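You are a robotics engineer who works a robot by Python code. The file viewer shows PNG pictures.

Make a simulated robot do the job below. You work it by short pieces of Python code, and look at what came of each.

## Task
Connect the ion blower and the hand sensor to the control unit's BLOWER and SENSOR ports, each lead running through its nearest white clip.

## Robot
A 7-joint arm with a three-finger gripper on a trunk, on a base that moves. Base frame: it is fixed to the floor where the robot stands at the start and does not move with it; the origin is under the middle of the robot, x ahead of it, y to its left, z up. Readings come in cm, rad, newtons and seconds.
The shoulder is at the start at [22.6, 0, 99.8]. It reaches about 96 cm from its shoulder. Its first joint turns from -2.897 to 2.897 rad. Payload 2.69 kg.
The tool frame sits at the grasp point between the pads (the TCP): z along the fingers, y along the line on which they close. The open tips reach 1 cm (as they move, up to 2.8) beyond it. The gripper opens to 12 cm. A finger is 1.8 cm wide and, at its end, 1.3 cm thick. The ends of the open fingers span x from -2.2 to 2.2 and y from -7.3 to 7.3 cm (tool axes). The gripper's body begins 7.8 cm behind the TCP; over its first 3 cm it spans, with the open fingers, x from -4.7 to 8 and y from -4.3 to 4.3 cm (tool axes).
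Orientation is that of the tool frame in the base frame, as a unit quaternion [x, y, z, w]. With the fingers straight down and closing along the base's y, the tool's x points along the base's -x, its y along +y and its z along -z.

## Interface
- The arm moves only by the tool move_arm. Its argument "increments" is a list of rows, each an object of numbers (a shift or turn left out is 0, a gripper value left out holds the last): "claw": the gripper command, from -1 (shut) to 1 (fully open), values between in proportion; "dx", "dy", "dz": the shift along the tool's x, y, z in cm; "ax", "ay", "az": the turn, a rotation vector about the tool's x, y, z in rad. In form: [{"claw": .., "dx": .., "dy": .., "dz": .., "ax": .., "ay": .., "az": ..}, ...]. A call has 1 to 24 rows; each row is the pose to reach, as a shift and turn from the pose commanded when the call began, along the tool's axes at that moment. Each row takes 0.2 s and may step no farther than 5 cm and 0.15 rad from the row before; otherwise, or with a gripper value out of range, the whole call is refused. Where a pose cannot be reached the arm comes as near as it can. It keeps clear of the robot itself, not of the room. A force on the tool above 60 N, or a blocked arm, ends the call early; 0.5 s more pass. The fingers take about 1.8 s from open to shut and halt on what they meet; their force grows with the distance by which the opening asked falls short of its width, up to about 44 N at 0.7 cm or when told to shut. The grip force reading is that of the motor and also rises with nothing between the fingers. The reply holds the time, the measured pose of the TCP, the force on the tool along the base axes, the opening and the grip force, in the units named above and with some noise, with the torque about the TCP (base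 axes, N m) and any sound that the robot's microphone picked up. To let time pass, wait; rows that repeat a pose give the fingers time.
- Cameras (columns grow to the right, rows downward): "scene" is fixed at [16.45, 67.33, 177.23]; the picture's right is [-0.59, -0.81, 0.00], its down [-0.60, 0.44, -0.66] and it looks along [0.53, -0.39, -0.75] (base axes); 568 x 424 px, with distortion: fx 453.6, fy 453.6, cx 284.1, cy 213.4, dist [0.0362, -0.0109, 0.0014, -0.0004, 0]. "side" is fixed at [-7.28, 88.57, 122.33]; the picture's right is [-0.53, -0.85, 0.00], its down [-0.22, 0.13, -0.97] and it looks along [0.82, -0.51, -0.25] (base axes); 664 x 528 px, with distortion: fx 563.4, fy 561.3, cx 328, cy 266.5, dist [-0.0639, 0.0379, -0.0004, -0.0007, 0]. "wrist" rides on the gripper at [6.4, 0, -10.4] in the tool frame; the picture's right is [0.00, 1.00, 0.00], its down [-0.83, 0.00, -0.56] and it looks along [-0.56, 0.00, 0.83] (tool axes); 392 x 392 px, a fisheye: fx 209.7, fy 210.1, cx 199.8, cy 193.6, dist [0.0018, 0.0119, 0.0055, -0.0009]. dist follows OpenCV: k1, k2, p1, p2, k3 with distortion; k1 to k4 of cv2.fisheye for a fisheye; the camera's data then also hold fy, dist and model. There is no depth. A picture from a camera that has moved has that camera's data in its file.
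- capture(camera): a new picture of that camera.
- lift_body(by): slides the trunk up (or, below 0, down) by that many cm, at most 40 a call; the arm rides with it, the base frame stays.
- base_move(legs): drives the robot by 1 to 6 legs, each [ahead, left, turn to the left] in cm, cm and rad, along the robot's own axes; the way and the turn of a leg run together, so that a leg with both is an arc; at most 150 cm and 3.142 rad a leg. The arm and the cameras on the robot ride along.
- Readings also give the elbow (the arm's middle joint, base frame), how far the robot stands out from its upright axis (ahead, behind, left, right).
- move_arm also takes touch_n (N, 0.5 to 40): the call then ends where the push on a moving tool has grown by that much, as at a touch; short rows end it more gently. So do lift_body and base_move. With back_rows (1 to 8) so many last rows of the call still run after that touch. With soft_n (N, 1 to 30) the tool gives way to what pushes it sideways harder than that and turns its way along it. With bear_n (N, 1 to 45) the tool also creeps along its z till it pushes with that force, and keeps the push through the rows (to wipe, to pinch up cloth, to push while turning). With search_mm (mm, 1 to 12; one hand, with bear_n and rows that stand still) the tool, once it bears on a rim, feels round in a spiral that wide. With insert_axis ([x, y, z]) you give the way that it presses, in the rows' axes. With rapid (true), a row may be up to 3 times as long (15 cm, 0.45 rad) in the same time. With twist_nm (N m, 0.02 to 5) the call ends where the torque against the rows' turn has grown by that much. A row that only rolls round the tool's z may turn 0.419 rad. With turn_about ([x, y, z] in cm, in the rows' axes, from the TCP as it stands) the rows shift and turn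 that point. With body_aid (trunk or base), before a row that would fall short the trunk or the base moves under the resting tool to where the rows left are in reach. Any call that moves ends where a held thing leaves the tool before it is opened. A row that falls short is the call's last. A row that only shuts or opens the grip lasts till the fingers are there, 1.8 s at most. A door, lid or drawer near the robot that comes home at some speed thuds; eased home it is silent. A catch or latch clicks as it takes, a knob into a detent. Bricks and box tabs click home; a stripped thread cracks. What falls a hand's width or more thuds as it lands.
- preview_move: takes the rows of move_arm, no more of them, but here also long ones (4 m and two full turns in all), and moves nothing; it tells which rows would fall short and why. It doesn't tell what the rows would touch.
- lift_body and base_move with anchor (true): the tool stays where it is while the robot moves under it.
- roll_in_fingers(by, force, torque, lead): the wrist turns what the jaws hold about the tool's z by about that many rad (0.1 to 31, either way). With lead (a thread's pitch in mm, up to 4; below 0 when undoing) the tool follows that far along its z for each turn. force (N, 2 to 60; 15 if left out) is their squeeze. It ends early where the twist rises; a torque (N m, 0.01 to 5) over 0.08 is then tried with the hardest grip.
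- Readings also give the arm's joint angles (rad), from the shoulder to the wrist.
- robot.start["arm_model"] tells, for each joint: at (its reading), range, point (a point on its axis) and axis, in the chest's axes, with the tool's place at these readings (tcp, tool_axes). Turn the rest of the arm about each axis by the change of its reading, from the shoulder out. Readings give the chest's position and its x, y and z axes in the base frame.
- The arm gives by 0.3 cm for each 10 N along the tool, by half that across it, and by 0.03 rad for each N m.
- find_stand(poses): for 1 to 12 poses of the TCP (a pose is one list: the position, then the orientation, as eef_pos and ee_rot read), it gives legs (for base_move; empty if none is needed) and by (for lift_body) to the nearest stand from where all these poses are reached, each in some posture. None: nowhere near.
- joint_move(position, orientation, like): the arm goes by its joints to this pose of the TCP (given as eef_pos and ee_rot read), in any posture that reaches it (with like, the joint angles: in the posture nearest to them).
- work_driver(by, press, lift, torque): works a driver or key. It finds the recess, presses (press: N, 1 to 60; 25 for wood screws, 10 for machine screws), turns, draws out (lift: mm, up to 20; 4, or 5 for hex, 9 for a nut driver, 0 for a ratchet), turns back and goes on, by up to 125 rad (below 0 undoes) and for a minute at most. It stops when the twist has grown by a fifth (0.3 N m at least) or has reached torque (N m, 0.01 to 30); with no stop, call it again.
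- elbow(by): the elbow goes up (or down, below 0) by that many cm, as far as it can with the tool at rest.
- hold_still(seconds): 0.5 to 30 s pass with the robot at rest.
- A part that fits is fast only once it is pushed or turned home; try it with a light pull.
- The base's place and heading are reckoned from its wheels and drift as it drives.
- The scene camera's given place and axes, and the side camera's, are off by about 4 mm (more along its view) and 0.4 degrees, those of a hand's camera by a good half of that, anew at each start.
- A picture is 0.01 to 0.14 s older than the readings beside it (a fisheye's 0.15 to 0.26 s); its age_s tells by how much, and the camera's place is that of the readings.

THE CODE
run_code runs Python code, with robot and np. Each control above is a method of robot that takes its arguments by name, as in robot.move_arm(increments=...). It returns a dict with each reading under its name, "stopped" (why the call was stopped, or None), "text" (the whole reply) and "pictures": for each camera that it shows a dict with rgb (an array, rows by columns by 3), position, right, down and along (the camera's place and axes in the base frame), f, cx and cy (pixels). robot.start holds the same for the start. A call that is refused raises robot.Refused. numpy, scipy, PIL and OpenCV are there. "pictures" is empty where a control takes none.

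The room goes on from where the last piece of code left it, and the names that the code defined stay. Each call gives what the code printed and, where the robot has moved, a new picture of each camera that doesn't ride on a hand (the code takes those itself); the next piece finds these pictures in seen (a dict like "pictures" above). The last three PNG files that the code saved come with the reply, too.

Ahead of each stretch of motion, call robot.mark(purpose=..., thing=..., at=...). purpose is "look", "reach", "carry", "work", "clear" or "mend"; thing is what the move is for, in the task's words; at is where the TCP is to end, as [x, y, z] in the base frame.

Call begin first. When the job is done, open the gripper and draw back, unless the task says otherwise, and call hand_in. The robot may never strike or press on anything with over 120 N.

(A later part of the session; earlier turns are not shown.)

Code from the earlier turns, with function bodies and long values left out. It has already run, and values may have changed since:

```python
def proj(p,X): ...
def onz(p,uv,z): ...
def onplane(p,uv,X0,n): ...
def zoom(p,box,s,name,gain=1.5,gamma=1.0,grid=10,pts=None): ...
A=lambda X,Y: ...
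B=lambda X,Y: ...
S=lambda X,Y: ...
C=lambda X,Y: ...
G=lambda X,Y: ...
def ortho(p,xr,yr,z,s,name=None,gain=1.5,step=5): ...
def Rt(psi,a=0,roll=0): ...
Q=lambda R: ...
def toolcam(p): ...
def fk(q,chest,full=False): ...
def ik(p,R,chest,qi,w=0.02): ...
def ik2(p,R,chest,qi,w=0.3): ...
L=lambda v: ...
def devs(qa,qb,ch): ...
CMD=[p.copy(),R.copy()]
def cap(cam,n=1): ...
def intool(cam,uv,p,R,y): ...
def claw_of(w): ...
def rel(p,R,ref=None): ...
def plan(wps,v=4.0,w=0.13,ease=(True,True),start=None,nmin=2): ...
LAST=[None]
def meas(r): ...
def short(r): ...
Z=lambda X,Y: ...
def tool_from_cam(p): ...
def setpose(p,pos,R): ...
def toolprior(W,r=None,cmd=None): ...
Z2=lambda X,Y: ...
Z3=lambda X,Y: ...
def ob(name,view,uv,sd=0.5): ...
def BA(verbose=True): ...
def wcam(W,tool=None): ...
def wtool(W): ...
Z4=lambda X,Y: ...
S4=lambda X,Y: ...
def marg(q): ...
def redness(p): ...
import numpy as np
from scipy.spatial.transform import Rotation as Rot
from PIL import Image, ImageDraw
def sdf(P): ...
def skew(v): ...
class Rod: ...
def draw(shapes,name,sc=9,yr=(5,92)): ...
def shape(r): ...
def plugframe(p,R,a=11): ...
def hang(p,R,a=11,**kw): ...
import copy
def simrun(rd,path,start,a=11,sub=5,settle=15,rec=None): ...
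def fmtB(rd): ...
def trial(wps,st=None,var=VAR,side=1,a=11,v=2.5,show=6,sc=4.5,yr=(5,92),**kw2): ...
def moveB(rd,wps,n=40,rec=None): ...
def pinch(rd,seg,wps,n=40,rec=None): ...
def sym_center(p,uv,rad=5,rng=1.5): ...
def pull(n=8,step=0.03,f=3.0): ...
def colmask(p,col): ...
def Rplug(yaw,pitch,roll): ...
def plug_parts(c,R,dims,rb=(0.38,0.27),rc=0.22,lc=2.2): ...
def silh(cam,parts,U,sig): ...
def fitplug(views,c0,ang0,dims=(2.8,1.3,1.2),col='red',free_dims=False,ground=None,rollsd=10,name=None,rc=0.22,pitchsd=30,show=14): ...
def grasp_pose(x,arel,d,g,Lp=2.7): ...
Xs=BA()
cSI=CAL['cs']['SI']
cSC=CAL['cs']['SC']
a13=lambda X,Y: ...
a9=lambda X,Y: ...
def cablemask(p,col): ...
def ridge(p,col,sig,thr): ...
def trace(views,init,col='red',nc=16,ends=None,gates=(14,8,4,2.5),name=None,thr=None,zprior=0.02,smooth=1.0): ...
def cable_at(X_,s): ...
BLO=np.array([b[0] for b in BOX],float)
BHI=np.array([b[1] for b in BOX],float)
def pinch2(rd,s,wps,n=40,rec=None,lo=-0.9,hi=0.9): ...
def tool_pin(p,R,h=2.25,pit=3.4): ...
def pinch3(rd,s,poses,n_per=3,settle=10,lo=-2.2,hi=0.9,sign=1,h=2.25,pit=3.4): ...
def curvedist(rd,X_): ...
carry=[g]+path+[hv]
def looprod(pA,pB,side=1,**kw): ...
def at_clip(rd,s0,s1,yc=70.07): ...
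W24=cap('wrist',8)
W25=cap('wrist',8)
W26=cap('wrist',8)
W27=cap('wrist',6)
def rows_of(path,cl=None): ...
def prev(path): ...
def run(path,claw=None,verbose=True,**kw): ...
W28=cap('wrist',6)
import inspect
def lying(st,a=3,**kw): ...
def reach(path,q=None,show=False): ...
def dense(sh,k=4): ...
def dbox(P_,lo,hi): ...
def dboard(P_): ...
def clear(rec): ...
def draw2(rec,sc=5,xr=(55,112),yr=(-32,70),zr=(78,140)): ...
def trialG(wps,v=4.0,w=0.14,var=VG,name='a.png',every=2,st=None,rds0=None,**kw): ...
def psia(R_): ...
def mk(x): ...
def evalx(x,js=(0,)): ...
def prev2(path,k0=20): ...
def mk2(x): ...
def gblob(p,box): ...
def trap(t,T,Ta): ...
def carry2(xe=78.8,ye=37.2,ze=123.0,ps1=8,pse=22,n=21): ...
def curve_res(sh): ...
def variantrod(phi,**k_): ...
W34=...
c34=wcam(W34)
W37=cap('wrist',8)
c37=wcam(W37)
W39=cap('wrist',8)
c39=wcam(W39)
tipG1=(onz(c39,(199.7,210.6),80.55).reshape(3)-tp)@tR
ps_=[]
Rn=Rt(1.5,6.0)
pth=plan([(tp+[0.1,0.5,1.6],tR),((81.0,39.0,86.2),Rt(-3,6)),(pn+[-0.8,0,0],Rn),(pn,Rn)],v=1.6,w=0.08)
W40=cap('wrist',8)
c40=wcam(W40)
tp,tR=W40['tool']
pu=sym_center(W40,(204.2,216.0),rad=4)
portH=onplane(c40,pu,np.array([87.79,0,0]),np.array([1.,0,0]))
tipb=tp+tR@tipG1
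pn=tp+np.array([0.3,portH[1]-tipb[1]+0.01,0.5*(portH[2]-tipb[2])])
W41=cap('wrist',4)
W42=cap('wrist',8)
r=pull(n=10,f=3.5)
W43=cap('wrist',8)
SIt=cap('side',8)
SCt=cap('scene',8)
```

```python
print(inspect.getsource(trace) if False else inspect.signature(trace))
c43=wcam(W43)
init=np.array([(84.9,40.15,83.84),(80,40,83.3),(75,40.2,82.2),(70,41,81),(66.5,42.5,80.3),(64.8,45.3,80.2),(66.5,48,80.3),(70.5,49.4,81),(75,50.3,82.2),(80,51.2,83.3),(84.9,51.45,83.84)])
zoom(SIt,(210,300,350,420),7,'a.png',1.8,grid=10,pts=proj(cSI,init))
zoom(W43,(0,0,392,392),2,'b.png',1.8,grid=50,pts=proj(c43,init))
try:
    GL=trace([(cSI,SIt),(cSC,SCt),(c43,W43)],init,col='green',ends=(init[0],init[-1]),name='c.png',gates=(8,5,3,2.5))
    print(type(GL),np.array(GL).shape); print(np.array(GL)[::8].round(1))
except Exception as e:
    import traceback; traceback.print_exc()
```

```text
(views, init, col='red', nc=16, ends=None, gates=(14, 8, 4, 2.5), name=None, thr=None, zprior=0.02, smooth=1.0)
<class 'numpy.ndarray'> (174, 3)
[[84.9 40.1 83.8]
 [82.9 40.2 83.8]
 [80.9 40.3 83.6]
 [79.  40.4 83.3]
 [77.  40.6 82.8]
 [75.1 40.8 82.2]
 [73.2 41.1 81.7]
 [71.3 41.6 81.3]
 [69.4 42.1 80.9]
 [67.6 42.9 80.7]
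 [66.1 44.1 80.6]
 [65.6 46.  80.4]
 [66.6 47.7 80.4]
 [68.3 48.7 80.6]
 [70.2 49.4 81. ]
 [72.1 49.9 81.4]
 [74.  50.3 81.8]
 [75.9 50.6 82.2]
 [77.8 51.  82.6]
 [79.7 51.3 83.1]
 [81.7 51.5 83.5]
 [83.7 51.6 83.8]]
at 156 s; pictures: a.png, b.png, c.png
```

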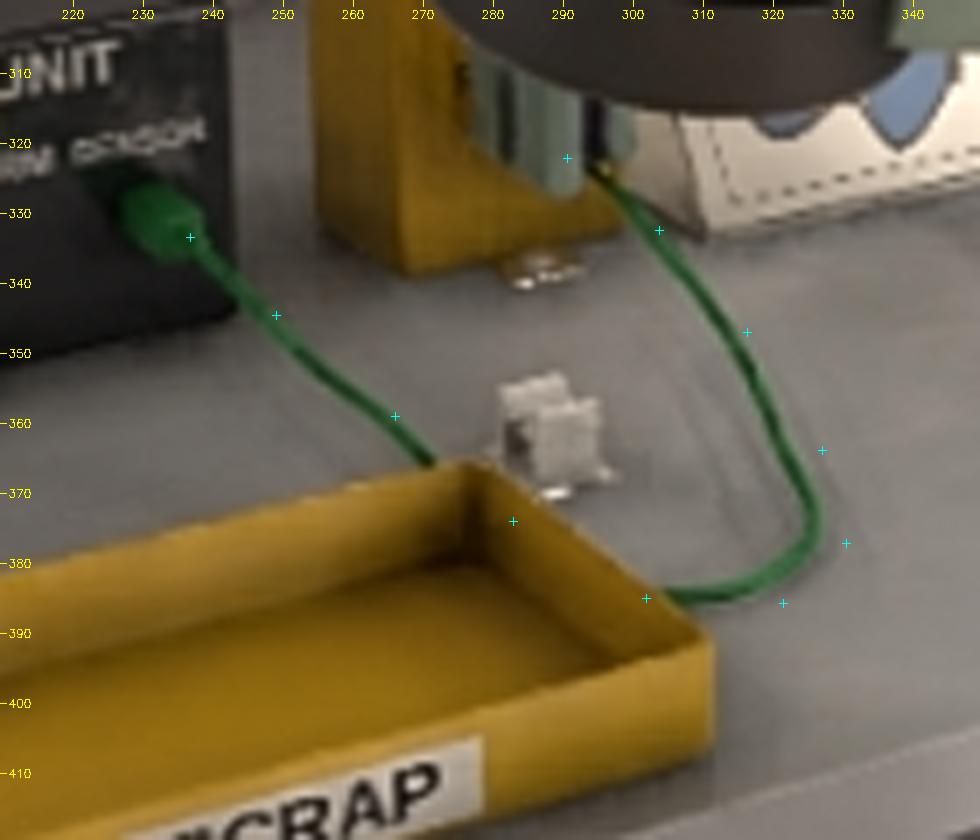

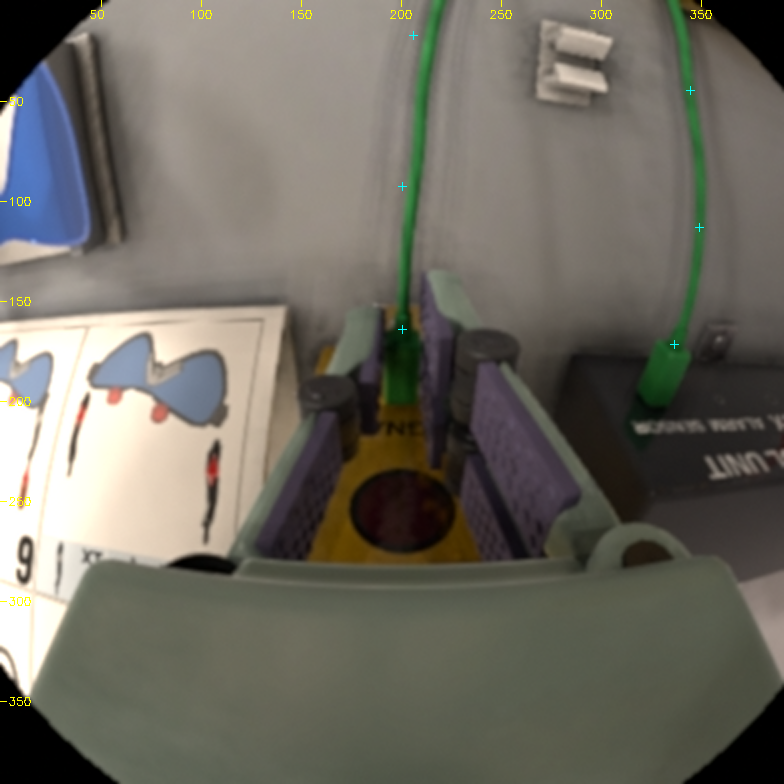

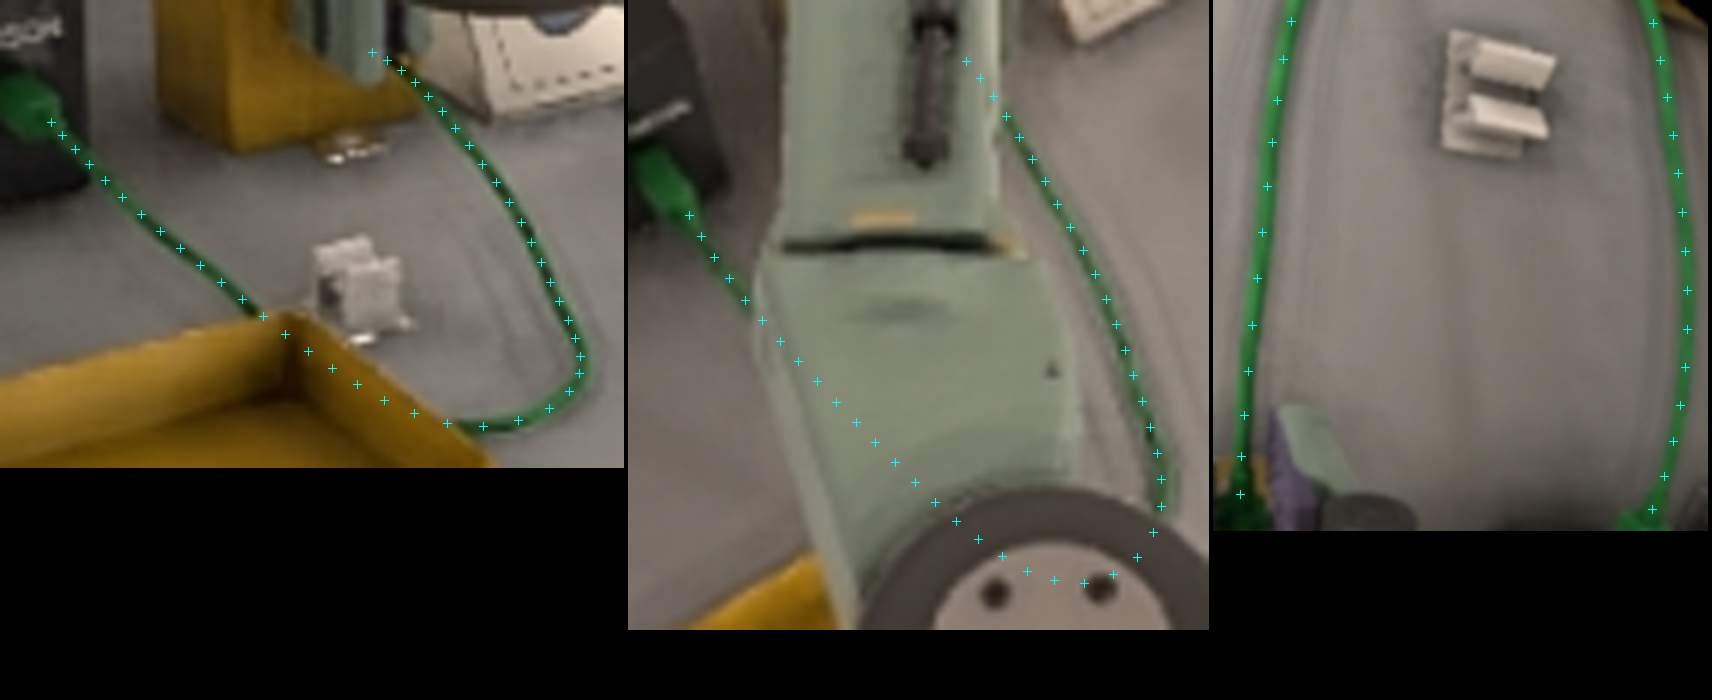

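```python
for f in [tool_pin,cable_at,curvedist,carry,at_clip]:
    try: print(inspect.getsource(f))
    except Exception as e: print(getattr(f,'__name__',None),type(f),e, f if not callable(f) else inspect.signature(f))
for nm in ['t1','t2','t3','s0','s1','s2','g0','e1','pg']:
    v_=globals()[nm]
    try: print(nm,np.round(v_[0],2),psia(v_[1]))
    except Exception as e: print(nm,v_)
for W_,nm in ((W24,'24'),(W25,'25'),(W26,'26'),(W27,'27'),(W28,'28')): print(nm,W_['tool'][0].round(2),psia(W_['tool'][1]))
ims=[ortho(wcam(W_),(70,84),(62,80),z_,36,None,gain=1.6,step=2) for W_,z_ in ((W25,82.6),(W26,81.9),(W27,80.8),(W28,80.8))]
Image.fromarray(np.vstack([np.hstack(ims[:2]),np.hstack(ims[2:])])).save('a.png')
```

```text
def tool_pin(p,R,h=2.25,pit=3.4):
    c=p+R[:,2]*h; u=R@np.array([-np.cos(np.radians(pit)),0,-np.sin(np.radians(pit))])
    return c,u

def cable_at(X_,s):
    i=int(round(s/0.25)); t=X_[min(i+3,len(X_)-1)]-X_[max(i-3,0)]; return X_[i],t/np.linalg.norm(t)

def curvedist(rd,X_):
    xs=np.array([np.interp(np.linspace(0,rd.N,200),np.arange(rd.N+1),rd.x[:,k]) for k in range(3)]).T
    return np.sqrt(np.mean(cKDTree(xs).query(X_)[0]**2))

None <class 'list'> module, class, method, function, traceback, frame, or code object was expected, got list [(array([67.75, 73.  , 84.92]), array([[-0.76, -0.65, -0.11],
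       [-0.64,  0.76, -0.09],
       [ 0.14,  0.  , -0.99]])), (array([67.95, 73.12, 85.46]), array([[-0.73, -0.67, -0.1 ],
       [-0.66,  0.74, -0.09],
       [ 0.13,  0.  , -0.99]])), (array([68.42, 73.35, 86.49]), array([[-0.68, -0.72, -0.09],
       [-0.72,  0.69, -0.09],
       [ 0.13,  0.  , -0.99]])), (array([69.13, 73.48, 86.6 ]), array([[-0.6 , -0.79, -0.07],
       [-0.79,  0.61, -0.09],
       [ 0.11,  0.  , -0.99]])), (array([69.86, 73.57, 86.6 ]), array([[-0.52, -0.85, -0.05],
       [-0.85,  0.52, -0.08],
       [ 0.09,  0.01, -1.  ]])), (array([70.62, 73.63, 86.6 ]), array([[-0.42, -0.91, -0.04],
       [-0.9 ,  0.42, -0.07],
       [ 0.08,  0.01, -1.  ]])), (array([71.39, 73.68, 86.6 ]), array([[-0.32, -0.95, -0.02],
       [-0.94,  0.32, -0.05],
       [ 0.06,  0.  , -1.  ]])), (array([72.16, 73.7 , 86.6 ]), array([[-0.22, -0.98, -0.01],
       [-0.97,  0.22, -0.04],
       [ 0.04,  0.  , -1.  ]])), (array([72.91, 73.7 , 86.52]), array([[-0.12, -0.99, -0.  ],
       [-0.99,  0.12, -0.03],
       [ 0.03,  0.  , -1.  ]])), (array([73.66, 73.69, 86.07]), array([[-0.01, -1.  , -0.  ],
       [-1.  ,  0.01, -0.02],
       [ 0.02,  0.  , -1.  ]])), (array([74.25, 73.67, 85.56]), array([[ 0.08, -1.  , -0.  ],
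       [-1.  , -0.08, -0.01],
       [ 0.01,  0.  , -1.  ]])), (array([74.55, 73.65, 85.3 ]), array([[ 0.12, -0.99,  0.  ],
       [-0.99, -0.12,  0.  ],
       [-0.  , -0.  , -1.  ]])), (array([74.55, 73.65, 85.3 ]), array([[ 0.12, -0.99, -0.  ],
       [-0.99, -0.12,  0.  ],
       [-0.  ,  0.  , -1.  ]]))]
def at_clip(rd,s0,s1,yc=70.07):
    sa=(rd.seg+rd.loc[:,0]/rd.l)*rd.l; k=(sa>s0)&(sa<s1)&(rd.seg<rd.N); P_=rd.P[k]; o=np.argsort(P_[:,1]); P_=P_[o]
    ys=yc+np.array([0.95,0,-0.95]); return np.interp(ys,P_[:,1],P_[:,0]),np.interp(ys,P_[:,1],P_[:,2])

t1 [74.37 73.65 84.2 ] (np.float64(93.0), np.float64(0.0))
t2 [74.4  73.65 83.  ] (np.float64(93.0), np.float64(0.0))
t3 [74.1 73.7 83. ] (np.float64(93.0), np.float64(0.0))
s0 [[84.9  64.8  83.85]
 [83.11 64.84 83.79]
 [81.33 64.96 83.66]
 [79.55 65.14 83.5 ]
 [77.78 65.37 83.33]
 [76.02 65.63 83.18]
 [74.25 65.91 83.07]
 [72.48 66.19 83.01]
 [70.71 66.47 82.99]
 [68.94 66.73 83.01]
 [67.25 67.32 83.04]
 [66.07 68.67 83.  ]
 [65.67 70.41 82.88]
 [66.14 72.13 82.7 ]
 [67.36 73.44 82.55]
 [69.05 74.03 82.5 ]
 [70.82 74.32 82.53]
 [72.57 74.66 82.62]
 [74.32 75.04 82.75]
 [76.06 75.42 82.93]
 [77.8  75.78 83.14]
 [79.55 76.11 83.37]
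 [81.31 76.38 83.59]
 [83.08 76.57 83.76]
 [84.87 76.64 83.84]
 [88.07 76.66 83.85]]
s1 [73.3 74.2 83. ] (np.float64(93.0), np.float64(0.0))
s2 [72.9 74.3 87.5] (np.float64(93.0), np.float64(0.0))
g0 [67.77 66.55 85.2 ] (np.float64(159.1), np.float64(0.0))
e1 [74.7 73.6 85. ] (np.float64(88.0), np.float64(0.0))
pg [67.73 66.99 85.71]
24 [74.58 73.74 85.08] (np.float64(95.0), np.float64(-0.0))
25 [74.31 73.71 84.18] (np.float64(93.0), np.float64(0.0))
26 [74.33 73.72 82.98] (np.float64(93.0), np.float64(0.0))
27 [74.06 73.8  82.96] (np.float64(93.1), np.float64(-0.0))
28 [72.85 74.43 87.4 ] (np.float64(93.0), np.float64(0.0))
at 156 s; pictures: a.png
```

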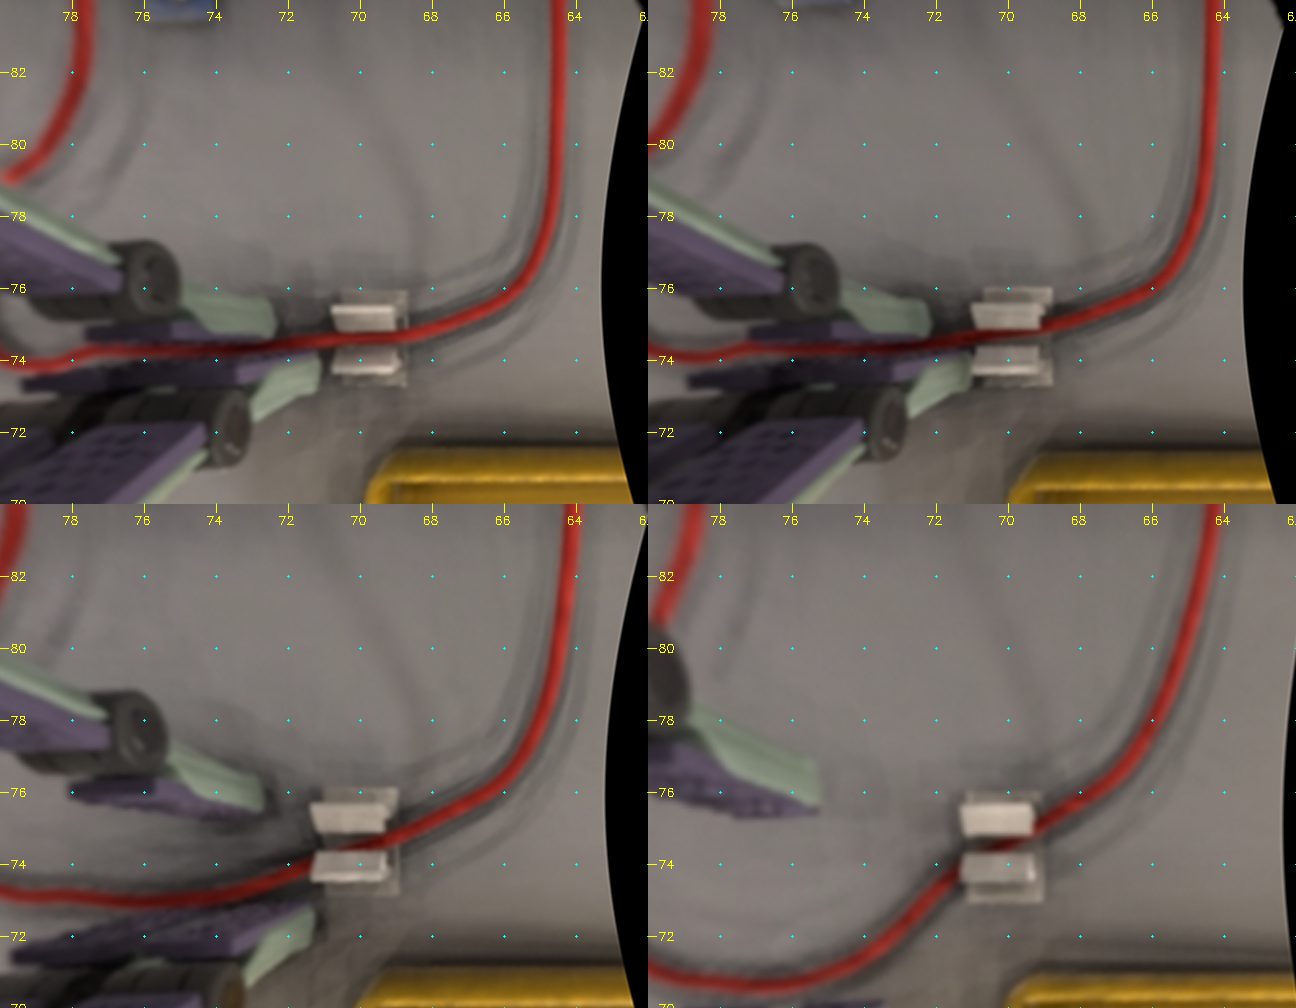

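```python
CLIP=np.array([74.84,46.05])
for s_ in (17.5,18,18.5,19):
    c_,t_=cable_at(GL,s_); print(s_,c_.round(2),'psi',round(np.degrees(np.arctan2(t_[1],t_[0])),1),'pitch',round(np.degrees(np.arcsin(t_[2])),1))
print(len(GL)*0.25)
CMD[0],CMD[1]=W43['tool'][0].copy(),W43['tool'][1].copy()
c_,t_=cable_at(GL,18.25)
for psi_ in (140,146,152):
    Rg=Rt(psi_,-5); pg=c_-Rg[:,2]*2.35
    p0_=CMD[0].copy()
    pth=plan([(p0_+[-0.5,0,1.6],CMD[1]),((82,40.3,90),Rt(15,0)),((75,41,91),Rt(70,0)),((69,42.6,89),Rt(130,-3)),(pg+[0,0,2.5],Rg),(pg,Rg)],v=3.5,w=0.14)
    print(psi_,len(pth)); prev(pth)
```

```text
17.5 [68.02 42.64 80.78] psi 156.0 pitch -4.9
18 [67.57 42.85 80.74] psi 151.8 pitch -4.2
18.5 [67.14 43.11 80.71] psi 146.7 pitch -3.8
19 [66.74 43.4  80.68] psi 140.3 pitch -3.8
43.5
140 21
every row is in reach
146 21
every row is in reach
152 22
every row is in reach
at 156 s; pictures: scene, side
```

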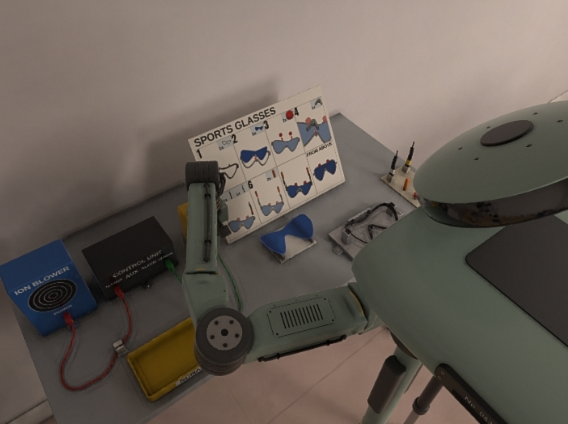

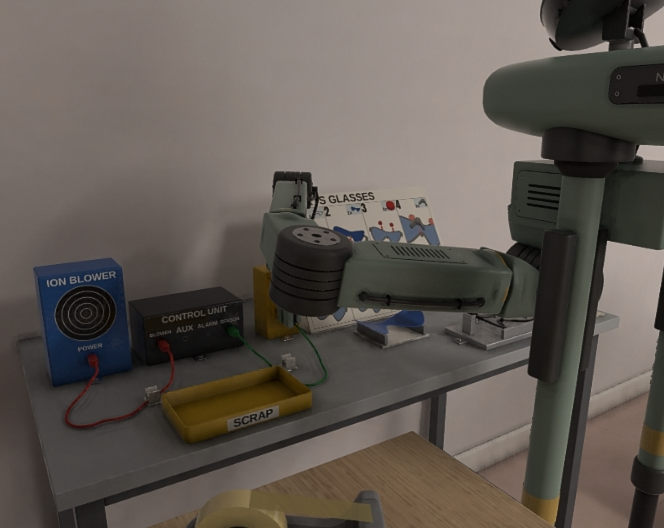

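```python
def clip_path(pg,Rg,psi=93,dx=-0.25,zc=86.8,ze=85.1):
    e=np.array([CLIP[0]+dx,CLIP[1]+3.6,ze]); ps0=psia(Rg)[0]
    return plan([(pg+[0.6,0.1,2.0],Rt(ps0-3,-3)),((70.5,45.2,zc),Rt(ps0-20,-1)),((73.6,48.6,zc),Rt(psi+10,0)),(e,Rt(psi,0))],v=1.6,w=0.1,start=(pg,Rg))
ims=[]
for kw in (dict(lam=4.3,mu=0.4,gj=1.5,Lc=43.4),dict(lam=5.2,mu=0.4,gj=1.5,Lc=43.4,set_=0.8)):
    rd0=looprod((84.9,40.15,83.84),(84.9,51.45,83.84),side=1,**kw); print('fit',curvedist(rd0,GL)); row=[]
    for s_ in (17.6,18.3):
        sa=np.arange(rd0.N+1)*rd0.l; c_=np.array([np.interp(s_,sa,rd0.x[:,k]) for k in range(3)]); t_=np.array([np.interp(s_+0.8,sa,rd0.x[:,k])-np.interp(s_-0.8,sa,rd0.x[:,k]) for k in range(3)])
        Rg=Rt(np.degrees(np.arctan2(t_[1],t_[0])),-4); pg=c_-Rg[:,2]*2.3
        pth=clip_path(pg,Rg); rd=copy.deepcopy(rd0); rec=[shape(rd)]
        for k in range(0,len(pth),2):
            pinch3(rd,s_,pth[k:k+2],settle=0,h=2.3,pit=0); rec.append(shape(rd))
        pinch3(rd,s_,pth[-1:],h=2.3,pit=0); a1=at_clip(rd,s_-7,s_,CLIP[1])
        e2=(pth[-1][0]+[0,0,-2.1],pth[-1][1]); pinch3(rd,s_,[e2],h=2.3,pit=0); rec.append(shape(rd)); a2=at_clip(rd,s_-7,s_,CLIP[1])
        print(s_,np.round(a1,2).tolist(),np.round(a2,2).tolist(),clear(rec[3:])['tray'])
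        row.append(draw2(rec,yr=(30,70),xr=(58,92),zr=(78,100),sc=9))
    ims.append(np.hstack(row))
Image.fromarray(np.vstack(ims)).save('a.png')
```

```text
fit 0.38570294784456494
17.6 [[74.65, 74.66, 74.73], [82.77, 82.74, 82.69]] [[74.69, 74.79, 74.97], [81.1, 81.63, 82.28]] 0.1
18.3 [[74.57, 74.47, 74.47], [82.72, 82.61, 82.46]] [[74.63, 74.59, 74.65], [81.26, 81.85, 82.35]] 0.0
fit 0.2945057457000041
17.6 [[74.65, 74.66, 74.73], [82.78, 82.76, 82.72]] [[74.69, 74.76, 74.88], [81.08, 81.49, 81.99]] 0.1
18.3 [[74.58, 74.48, 74.48], [82.73, 82.65, 82.53]] [[74.64, 74.62, 74.68], [81.23, 81.78, 82.27]] 0.0
at 156 s; pictures: a.png
```

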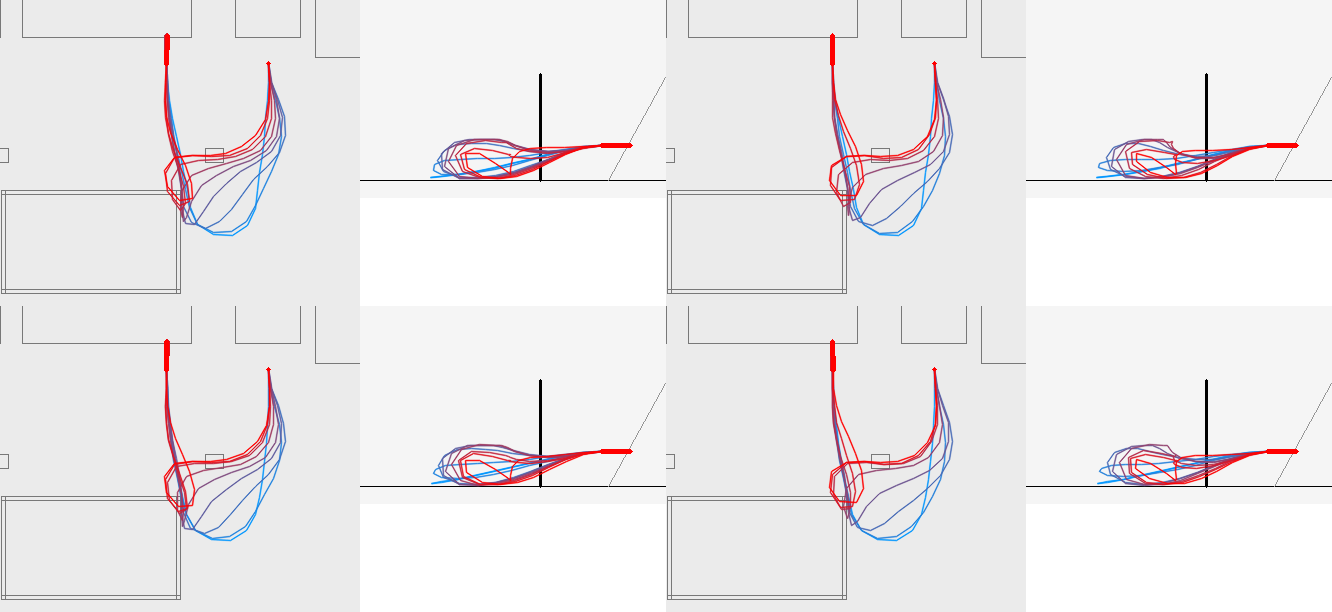

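```python
BLO[6]=np.array([73.9,45.1,80]); BHI[6]=np.array([75.8,47.0,80.2]); print(BLO[5],BHI[5],BLO[6],BHI[6])
def clip_path(pg,Rg,psi=93,dx=-0.25,zc=90,ze=85.1,var=0):
    e=np.array([CLIP[0]+dx,CLIP[1]+3.6,ze]); ps0=psia(Rg)[0]
    w=[[(pg+[0.5,0.0,3.0],Rt(ps0,-3)),((69.5,44.0,zc),Rt(ps0-10,-1)),((72.8,48.5,zc),Rt(psi+17,0)),(e+[0,0.1,2],Rt(psi,0)),(e,Rt(psi,0))],
       [(pg+[0.5,0.0,3.0],Rt(ps0,-3)),((69.3,45.0,zc),Rt(ps0-10,-1)),((72.3,50,zc),Rt(psi+15,0)),(e+[0,0.5,2],Rt(psi-3,0)),(e,Rt(psi,0))]][var]
    return plan(w,v=1.8,w=0.1,start=(pg,Rg))
KW=(dict(lam=4.3,mu=0.4,gj=1.5,Lc=43.4),dict(lam=5.2,mu=0.4,gj=1.5,Lc=43.4,set_=0.8))
RD0=[looprod((84.9,40.15,83.84),(84.9,51.45,83.84),side=1,**kw) for kw in KW]
def simclip(rd0,s_,**kw):
    sa=np.arange(rd0.N+1)*rd0.l; c_=np.array([np.interp(s_,sa,rd0.x[:,k]) for k in range(3)]); t_=np.array([np.interp(s_+0.8,sa,rd0.x[:,k])-np.interp(s_-0.8,sa,rd0.x[:,k]) for k in range(3)])
    Rg=Rt(np.degrees(np.arctan2(t_[1],t_[0])),-4); pg=c_-Rg[:,2]*2.3
    pth=clip_path(pg,Rg,**kw); rd=copy.deepcopy(rd0); rec=[shape(rd)]
    for k in range(0,len(pth),2):
        pinch3(rd,s_,pth[k:k+2],settle=0,h=2.3,pit=0); rec.append(shape(rd))
    pinch3(rd,s_,pth[-1:],h=2.3,pit=0); a1=at_clip(rd,s_-7,s_,CLIP[1])
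    e2=(pth[-1][0]+[0,0,-2.1],pth[-1][1]); pinch3(rd,s_,[e2],h=2.3,pit=0); rec.append(shape(rd)); a2=at_clip(rd,s_-7,s_,CLIP[1])
    print(s_,kw,len(pth),np.round(a1,2).tolist(),np.round(a2,2).tolist(),[clear([x])['tray'] for x in rec])
    return draw2(rec,yr=(30,70),xr=(58,92),zr=(78,100),sc=9),rd
ims=[]
for kw in (dict(zc=89,var=0),dict(zc=91,var=0),dict(zc=90,var=1)):
    ims.append(np.hstack([simclip(rd0,17.9,**kw)[0] for rd0 in RD0]))
Image.fromarray(np.vstack(ims)).save('a.png')
```

```text
[0. 0. 0.] [1. 1. 1.] [73.9 45.1 80. ] [75.8 47.  80.2]
17.9 {'zc': 89, 'var': 0} 16 [[74.54, 74.48, 74.53], [82.69, 82.59, 82.46]] [[74.56, 74.51, 74.61], [80.66, 80.63, 80.59]] [np.float64(0.8), np.float64(0.8), np.float64(0.5), np.float64(0.3), np.float64(0.3), np.float64(0.2), np.float64(0.2), np.float64(0.1), np.float64(0.0), np.float64(0.0)]
17.9 {'zc': 89, 'var': 0} 15 [[74.57, 74.52, 74.57], [82.7, 82.63, 82.53]] [[74.59, 74.55, 74.65], [80.66, 80.65, 80.64]] [np.float64(0.3), np.float64(0.2), np.float64(0.2), np.float64(0.2), np.float64(0.2), np.float64(0.2), np.float64(0.1), np.float64(0.0), np.float64(0.0), np.float64(0.0)]
17.9 {'zc': 91, 'var': 0} 17 [[74.54, 74.47, 74.52], [82.69, 82.6, 82.48]] [[74.56, 74.51, 74.62], [80.65, 80.62, 80.58]] [np.float64(0.8), np.float64(0.8), np.float64(0.8), np.float64(0.4), np.float64(0.3), np.float64(0.2), np.float64(0.3), np.float64(0.1), np.float64(0.1), np.float64(0.0), np.float64(0.0)]
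17.9 {'zc': 91, 'var': 0} 16 [[74.78, 74.84, 74.91], [82.71, 82.65, 82.6]] [[74.69, 74.73, 74.83], [80.88, 81.04, 81.24]] [np.float64(0.3), np.float64(0.2), np.float64(0.2), np.float64(0.7), np.float64(0.1), np.float64(0.2), np.float64(0.1), np.float64(0.2), np.float64(1.0), np.float64(0.8)]
17.9 {'zc': 90, 'var': 1} 17 [[74.54, 74.47, 74.53], [82.69, 82.59, 82.46]] [[74.56, 74.51, 74.61], [80.66, 80.63, 80.6]] [np.float64(0.8), np.float64(0.8), np.float64(0.4), np.float64(0.3), np.float64(0.3), np.float64(0.2), np.float64(0.2), np.float64(0.2), np.float64(0.0), np.float64(0.0), np.float64(0.0)]
17.9 {'zc': 90, 'var': 1} 16 [[74.57, 74.51, 74.56], [82.7, 82.63, 82.53]] [[74.58, 74.55, 74.65], [80.66, 80.65, 80.64]] [np.float64(0.3), np.float64(0.2), np.float64(0.2), np.float64(0.2), np.float64(0.2), np.float64(0.0), np.float64(0.1), np.float64(0.1), np.float64(0.0), np.float64(0.0)]
at 156 s; pictures: a.png
```

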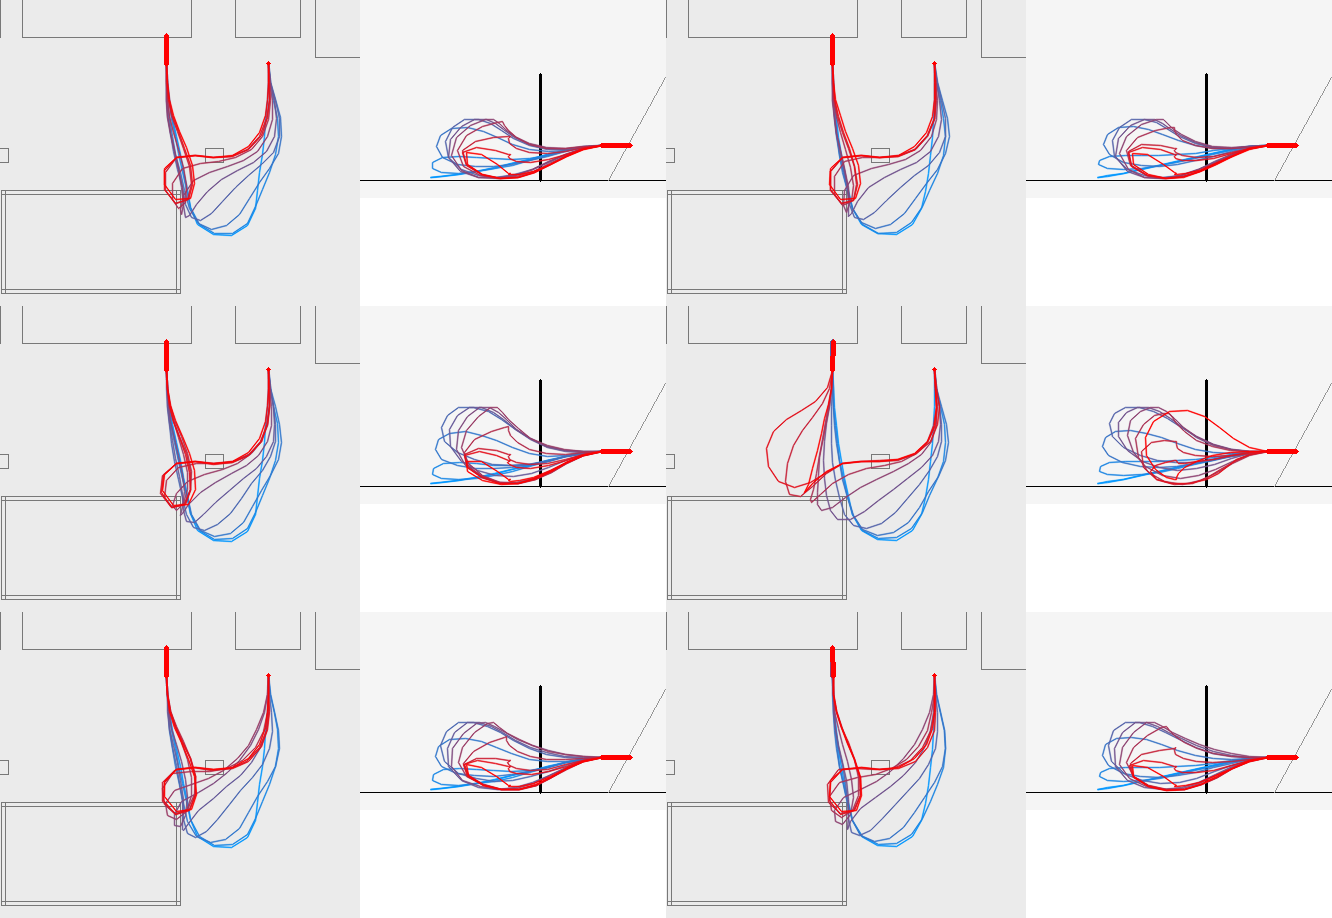

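```python
def pinch4(rd,s,g,poses,n_per=3,settle=10,lo=-1.3,hi=1.3,tw=True,rec=None,every=2):
    """rigid clamp of the piece of lead around s; g: grasp pose"""
    if not hasattr(rd,'clamp'):
        sa=(rd.seg+rd.loc[:,0]/rd.l)*rd.l; idx=[i for i in np.where((sa-s>lo)&(sa-s<hi)&(rd.seg<rd.N))[0]]
        j=int(s/rd.l); i0=[i for i in np.where(rd.seg==j)[0]][0]; Pn=list(rd.P[idx])
        # straighten into the jaw plane
        loc=(np.array(Pn)-g[0])@g[1]; loc[:,1]=0; loc=list(loc)
        if tw:
            ex=np.array([[s-j*rd.l,0,1.0],[s-j*rd.l,0,-1.0]]); n0=len(rd.seg)
            rd.loc=np.vstack([rd.loc,ex]); rd.seg=np.r_[rd.seg,[j,j]]; rd.w=np.r_[rd.w,[1e-6,1e-6]]; rd.rad=np.r_[rd.rad,[-5,-5]]; rd.mask=np.vstack([rd.mask,rd.mask[[i0,i0]]])
            Pe=rd.x[j]+ex@rd.R[j].T; rd.P=np.vstack([rd.P,Pe])
            for k_ in list(rd.__dict__):
                v_=rd.__dict__[k_]
                if isinstance(v_,np.ndarray) and len(v_)==n0: rd.__dict__[k_]=np.concatenate([v_,np.zeros((2,)+v_.shape[1:],v_.dtype)])
            idx+= [n0,n0+1]; loc+=list((Pe-g[0])@g[1])
        rd.clamp=(idx,np.array(loc)); rd.basep=[p for p in rd.pins if rd.seg[p[0]]==rd.N]
    idx,loc=rd.clamp; cur=rd.P[idx].copy()
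    for k,(p_,R_) in enumerate(poses):
        tg=p_+loc@R_.T
        for j in range(1,n_per+1):
            rd.pins=rd.basep+[(i,x,8.0) for i,x in zip(idx,cur+(tg-cur)*j/n_per)]; rd.step(rd.p0,rd.R0)
        cur=tg
        if rec is not None and k%every==every-1: rec.append(shape(rd))
    for j in range(settle): rd.step(rd.p0,rd.R0)
    if rec is not None: rec.append(shape(rd))
    return rd
def simclip(rd0,s_,pathf=None,tw=True,**kw):
    sa=np.arange(rd0.N+1)*rd0.l; c_=np.array([np.interp(s_,sa,rd0.x[:,k]) for k in range(3)]); t_=np.array([np.interp(s_+0.8,sa,rd0.x[:,k])-np.interp(s_-0.8,sa,rd0.x[:,k]) for k in range(3)])
    Rg=Rt(np.degrees(np.arctan2(t_[1],t_[0])),-4); pg=c_-Rg[:,2]*2.3
    pth=(pathf or clip_path)(pg,Rg,**kw); rd=copy.deepcopy(rd0); rec=[shape(rd)]
    pinch4(rd,s_,(pg,Rg),pth,rec=rec,tw=tw); k=(rd.rad>0); 
    def ac():
        D=dense(rd.x[:int(s_/rd.l)+1],10); D=D[D[:,0]<77.5]; D=D[np.argsort(D[:,1])]; ys=CLIP[1]+np.array([0.95,0,-0.95]); return np.round([np.interp(ys,D[:,1],D[:,0]),np.interp(ys,D[:,1],D[:,2])],2).tolist()
    a1=ac(); e2=(pth[-1][0]+[0,0,-2.1],pth[-1][1]); pinch4(rd,s_,(pg,Rg),[e2],rec=rec); a2=ac()
    print(s_,kw,len(pth),a1,a2,[float(clear([x])['tray']) for x in rec])
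    return draw2(rec,yr=(30,70),xr=(58,92),zr=(78,100),sc=9),rd
ims=[]
for kw in (dict(zc=87.5,var=0),dict(zc=89,var=0),dict(zc=91,var=0)):
    ims.append(np.hstack([simclip(rd0,17.9,**kw)[0] for rd0 in RD0]))
Image.fromarray(np.vstack(ims)).save('a.png')
```

```text
17.9 {'zc': 87.5, 'var': 0} 16 [[74.83, 74.94, 75.01], [82.85, 82.84, 82.83]] [[74.88, 75.02, 75.14], [80.83, 80.89, 81.0]] [0.8, 0.9, 0.9, 0.8, 0.7, 0.9, 1.6, 2.5, 2.1, 2.1, 2.1]
17.9 {'zc': 87.5, 'var': 0} 15 [[74.8, 74.88, 74.95], [82.99, 83.04, 83.08]] [[74.84, 74.96, 75.06], [80.97, 81.09, 81.24]] [0.3, 0.3, 0.9, 1.1, 1.2, 1.5, 2.1, 2.0, 2.0, 2.1]
17.9 {'zc': 89, 'var': 0} 16 [[74.83, 74.94, 75.01], [82.85, 82.84, 82.83]] [[74.88, 75.02, 75.14], [80.83, 80.89, 81.0]] [0.8, 0.9, 1.5, 2.0, 2.0, 2.2, 2.7, 2.5, 2.1, 2.1, 2.1]
17.9 {'zc': 89, 'var': 0} 15 [[74.8, 74.88, 74.95], [82.99, 83.04, 83.08]] [[74.84, 74.96, 75.06], [80.97, 81.09, 81.24]] [0.3, 0.3, 1.7, 2.3, 2.5, 2.9, 2.8, 2.0, 2.0, 2.1]
17.9 {'zc': 91, 'var': 0} 17 [[74.83, 74.94, 75.01], [82.85, 82.84, 82.83]] [[74.88, 75.02, 75.14], [80.83, 80.89, 81.0]] [0.8, 0.8, 1.7, 3.5, 3.4, 3.7, 4.2, 3.5, 2.1, 2.1, 2.1]
17.9 {'zc': 91, 'var': 0} 16 [[74.8, 74.88, 74.95], [82.99, 83.04, 83.08]] [[74.84, 74.96, 75.06], [80.97, 81.09, 81.24]] [0.3, 0.3, 1.9, 3.6, 3.8, 4.3, 4.6, 2.4, 2.0, 2.0, 2.1]
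at 156 s; pictures: a.png
```

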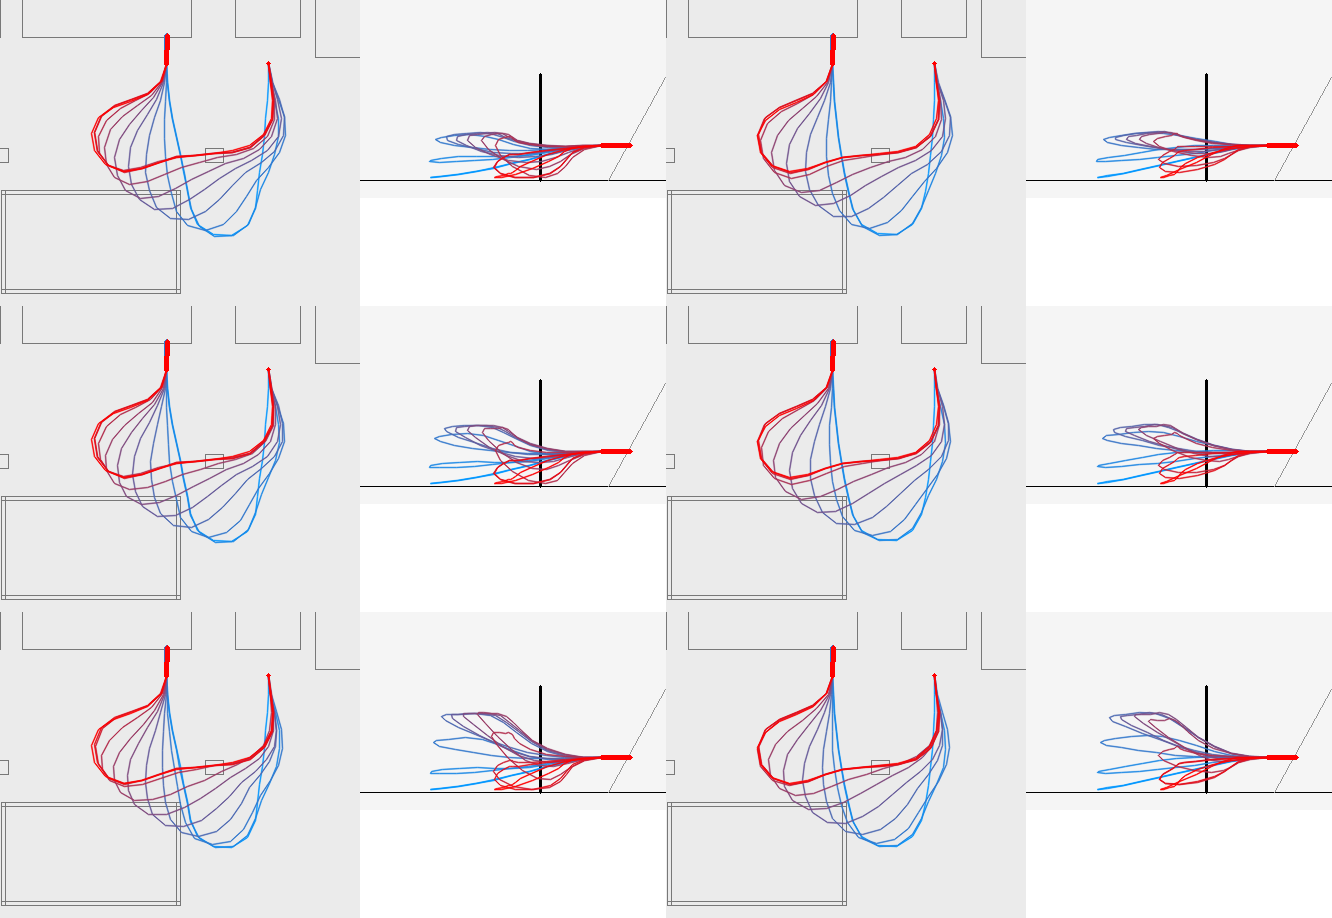

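```python
c_,t_=cable_at(GL,18.0); Rg=Rt(151,-4); pg=c_-Rg[:,2]*2.35; print(pg)
p0_=CMD[0].copy(); R0_=CMD[1].copy()
pth=plan([(p0_+[-0.7,0,1.5],R0_),((81.8,40.3,89.6),Rt(14,1)),((75,41,90.3),Rt(72,0)),((69,42.4,88.3),Rt(135,-3)),(pg+[0,0,2.4],Rg)],v=3.3,w=0.143)
print(len(pth))
full=[(p0_,R0_)]*2+pth+[pth[-1]]
an=[Rot.from_matrix(full[i][1]@full[i-1][1].T).magnitude() for i in range(1,len(full))]; print(len(full),max(an))
for p_,R_ in pth[:6]: print(p_.round(2),psia(R_))
if prev(full):
    robot.mark(purpose='clear',thing='green plug in the SIGNAL port',at=L(pth[2][0]))
    r=run(full[:5],claw_of(3.0))
    robot.mark(purpose='reach',thing='green lead, to lay it in the right clip',at=L(pg))
    r=run(full[5:],claw_of(2.6))
    W44=cap('wrist',8); toolprior(W44,r,CMD); print(W44['tool'][0],psia(W44['tool'][1]))
    SIu=cap('side',8); SCu=cap('scene',8)
    zoom(W44,(0,0,392,392),3,'a.png',1.6,grid=50,pts=proj(wcam(W44),GL[::4]))
    zoom(SIu,(210,290,370,420),6,'b.png',1.8,grid=10,pts=proj(cSI,GL[::8]))
```

```text
[67.43 42.93 83.09]
21
24 0.13835444239763706
[84.26 40.16 87.83] (np.float64(1.6), np.float64(3.1))
[83.05 40.2  89.03] (np.float64(6.9), np.float64(2.2))
[81.69 40.31 89.62] (np.float64(14.8), np.float64(1.0))
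[80.57 40.4  89.81] (np.float64(22.7), np.float64(0.9))
[79.55 40.48 89.96] (np.float64(30.6), np.float64(0.7))
[78.6  40.57 90.09] (np.float64(38.5), np.float64(0.6))
every row is in reach
t 157.5 pos [81.58, 40.27, 89.61] F [-0.6, 0.7, 0.3] T [-0.01, 0.02, -0.02] w 2.96 gf 0.0 q [-1.464, 1.723, 1.323, 1.963, -1.796, -1.73, -0.784] stopped: None
   > joints allow a turn about the tool's z of: [3.84, -2.269]
   elbow [49.16, 55.16, 106.52] err to last row [-0.11 -0.04 -0.01] [ 0.22  0.09 -0.28]
t 161.8 pos [67.42, 42.9, 85.63] F [0.0, 0.5, 0.2] T [-0.03, -0.01, 0.02] w 2.57 gf 0.0 q [-1.998, 1.913, 1.426, 2.335, -1.936, -1.37, -2.962] stopped: None
   > joints allow a turn about the tool's z of: [6.109, 0.0]
   elbow [30.97, 52.55, 112.82] err to last row [-0.01 -0.03  0.14] [-0.08  0.23 -0.22]
[67.43 42.89 85.57] (np.float64(150.9), np.float64(-3.9))
at 162 s; pictures: scene, side, a.png, b.png
```

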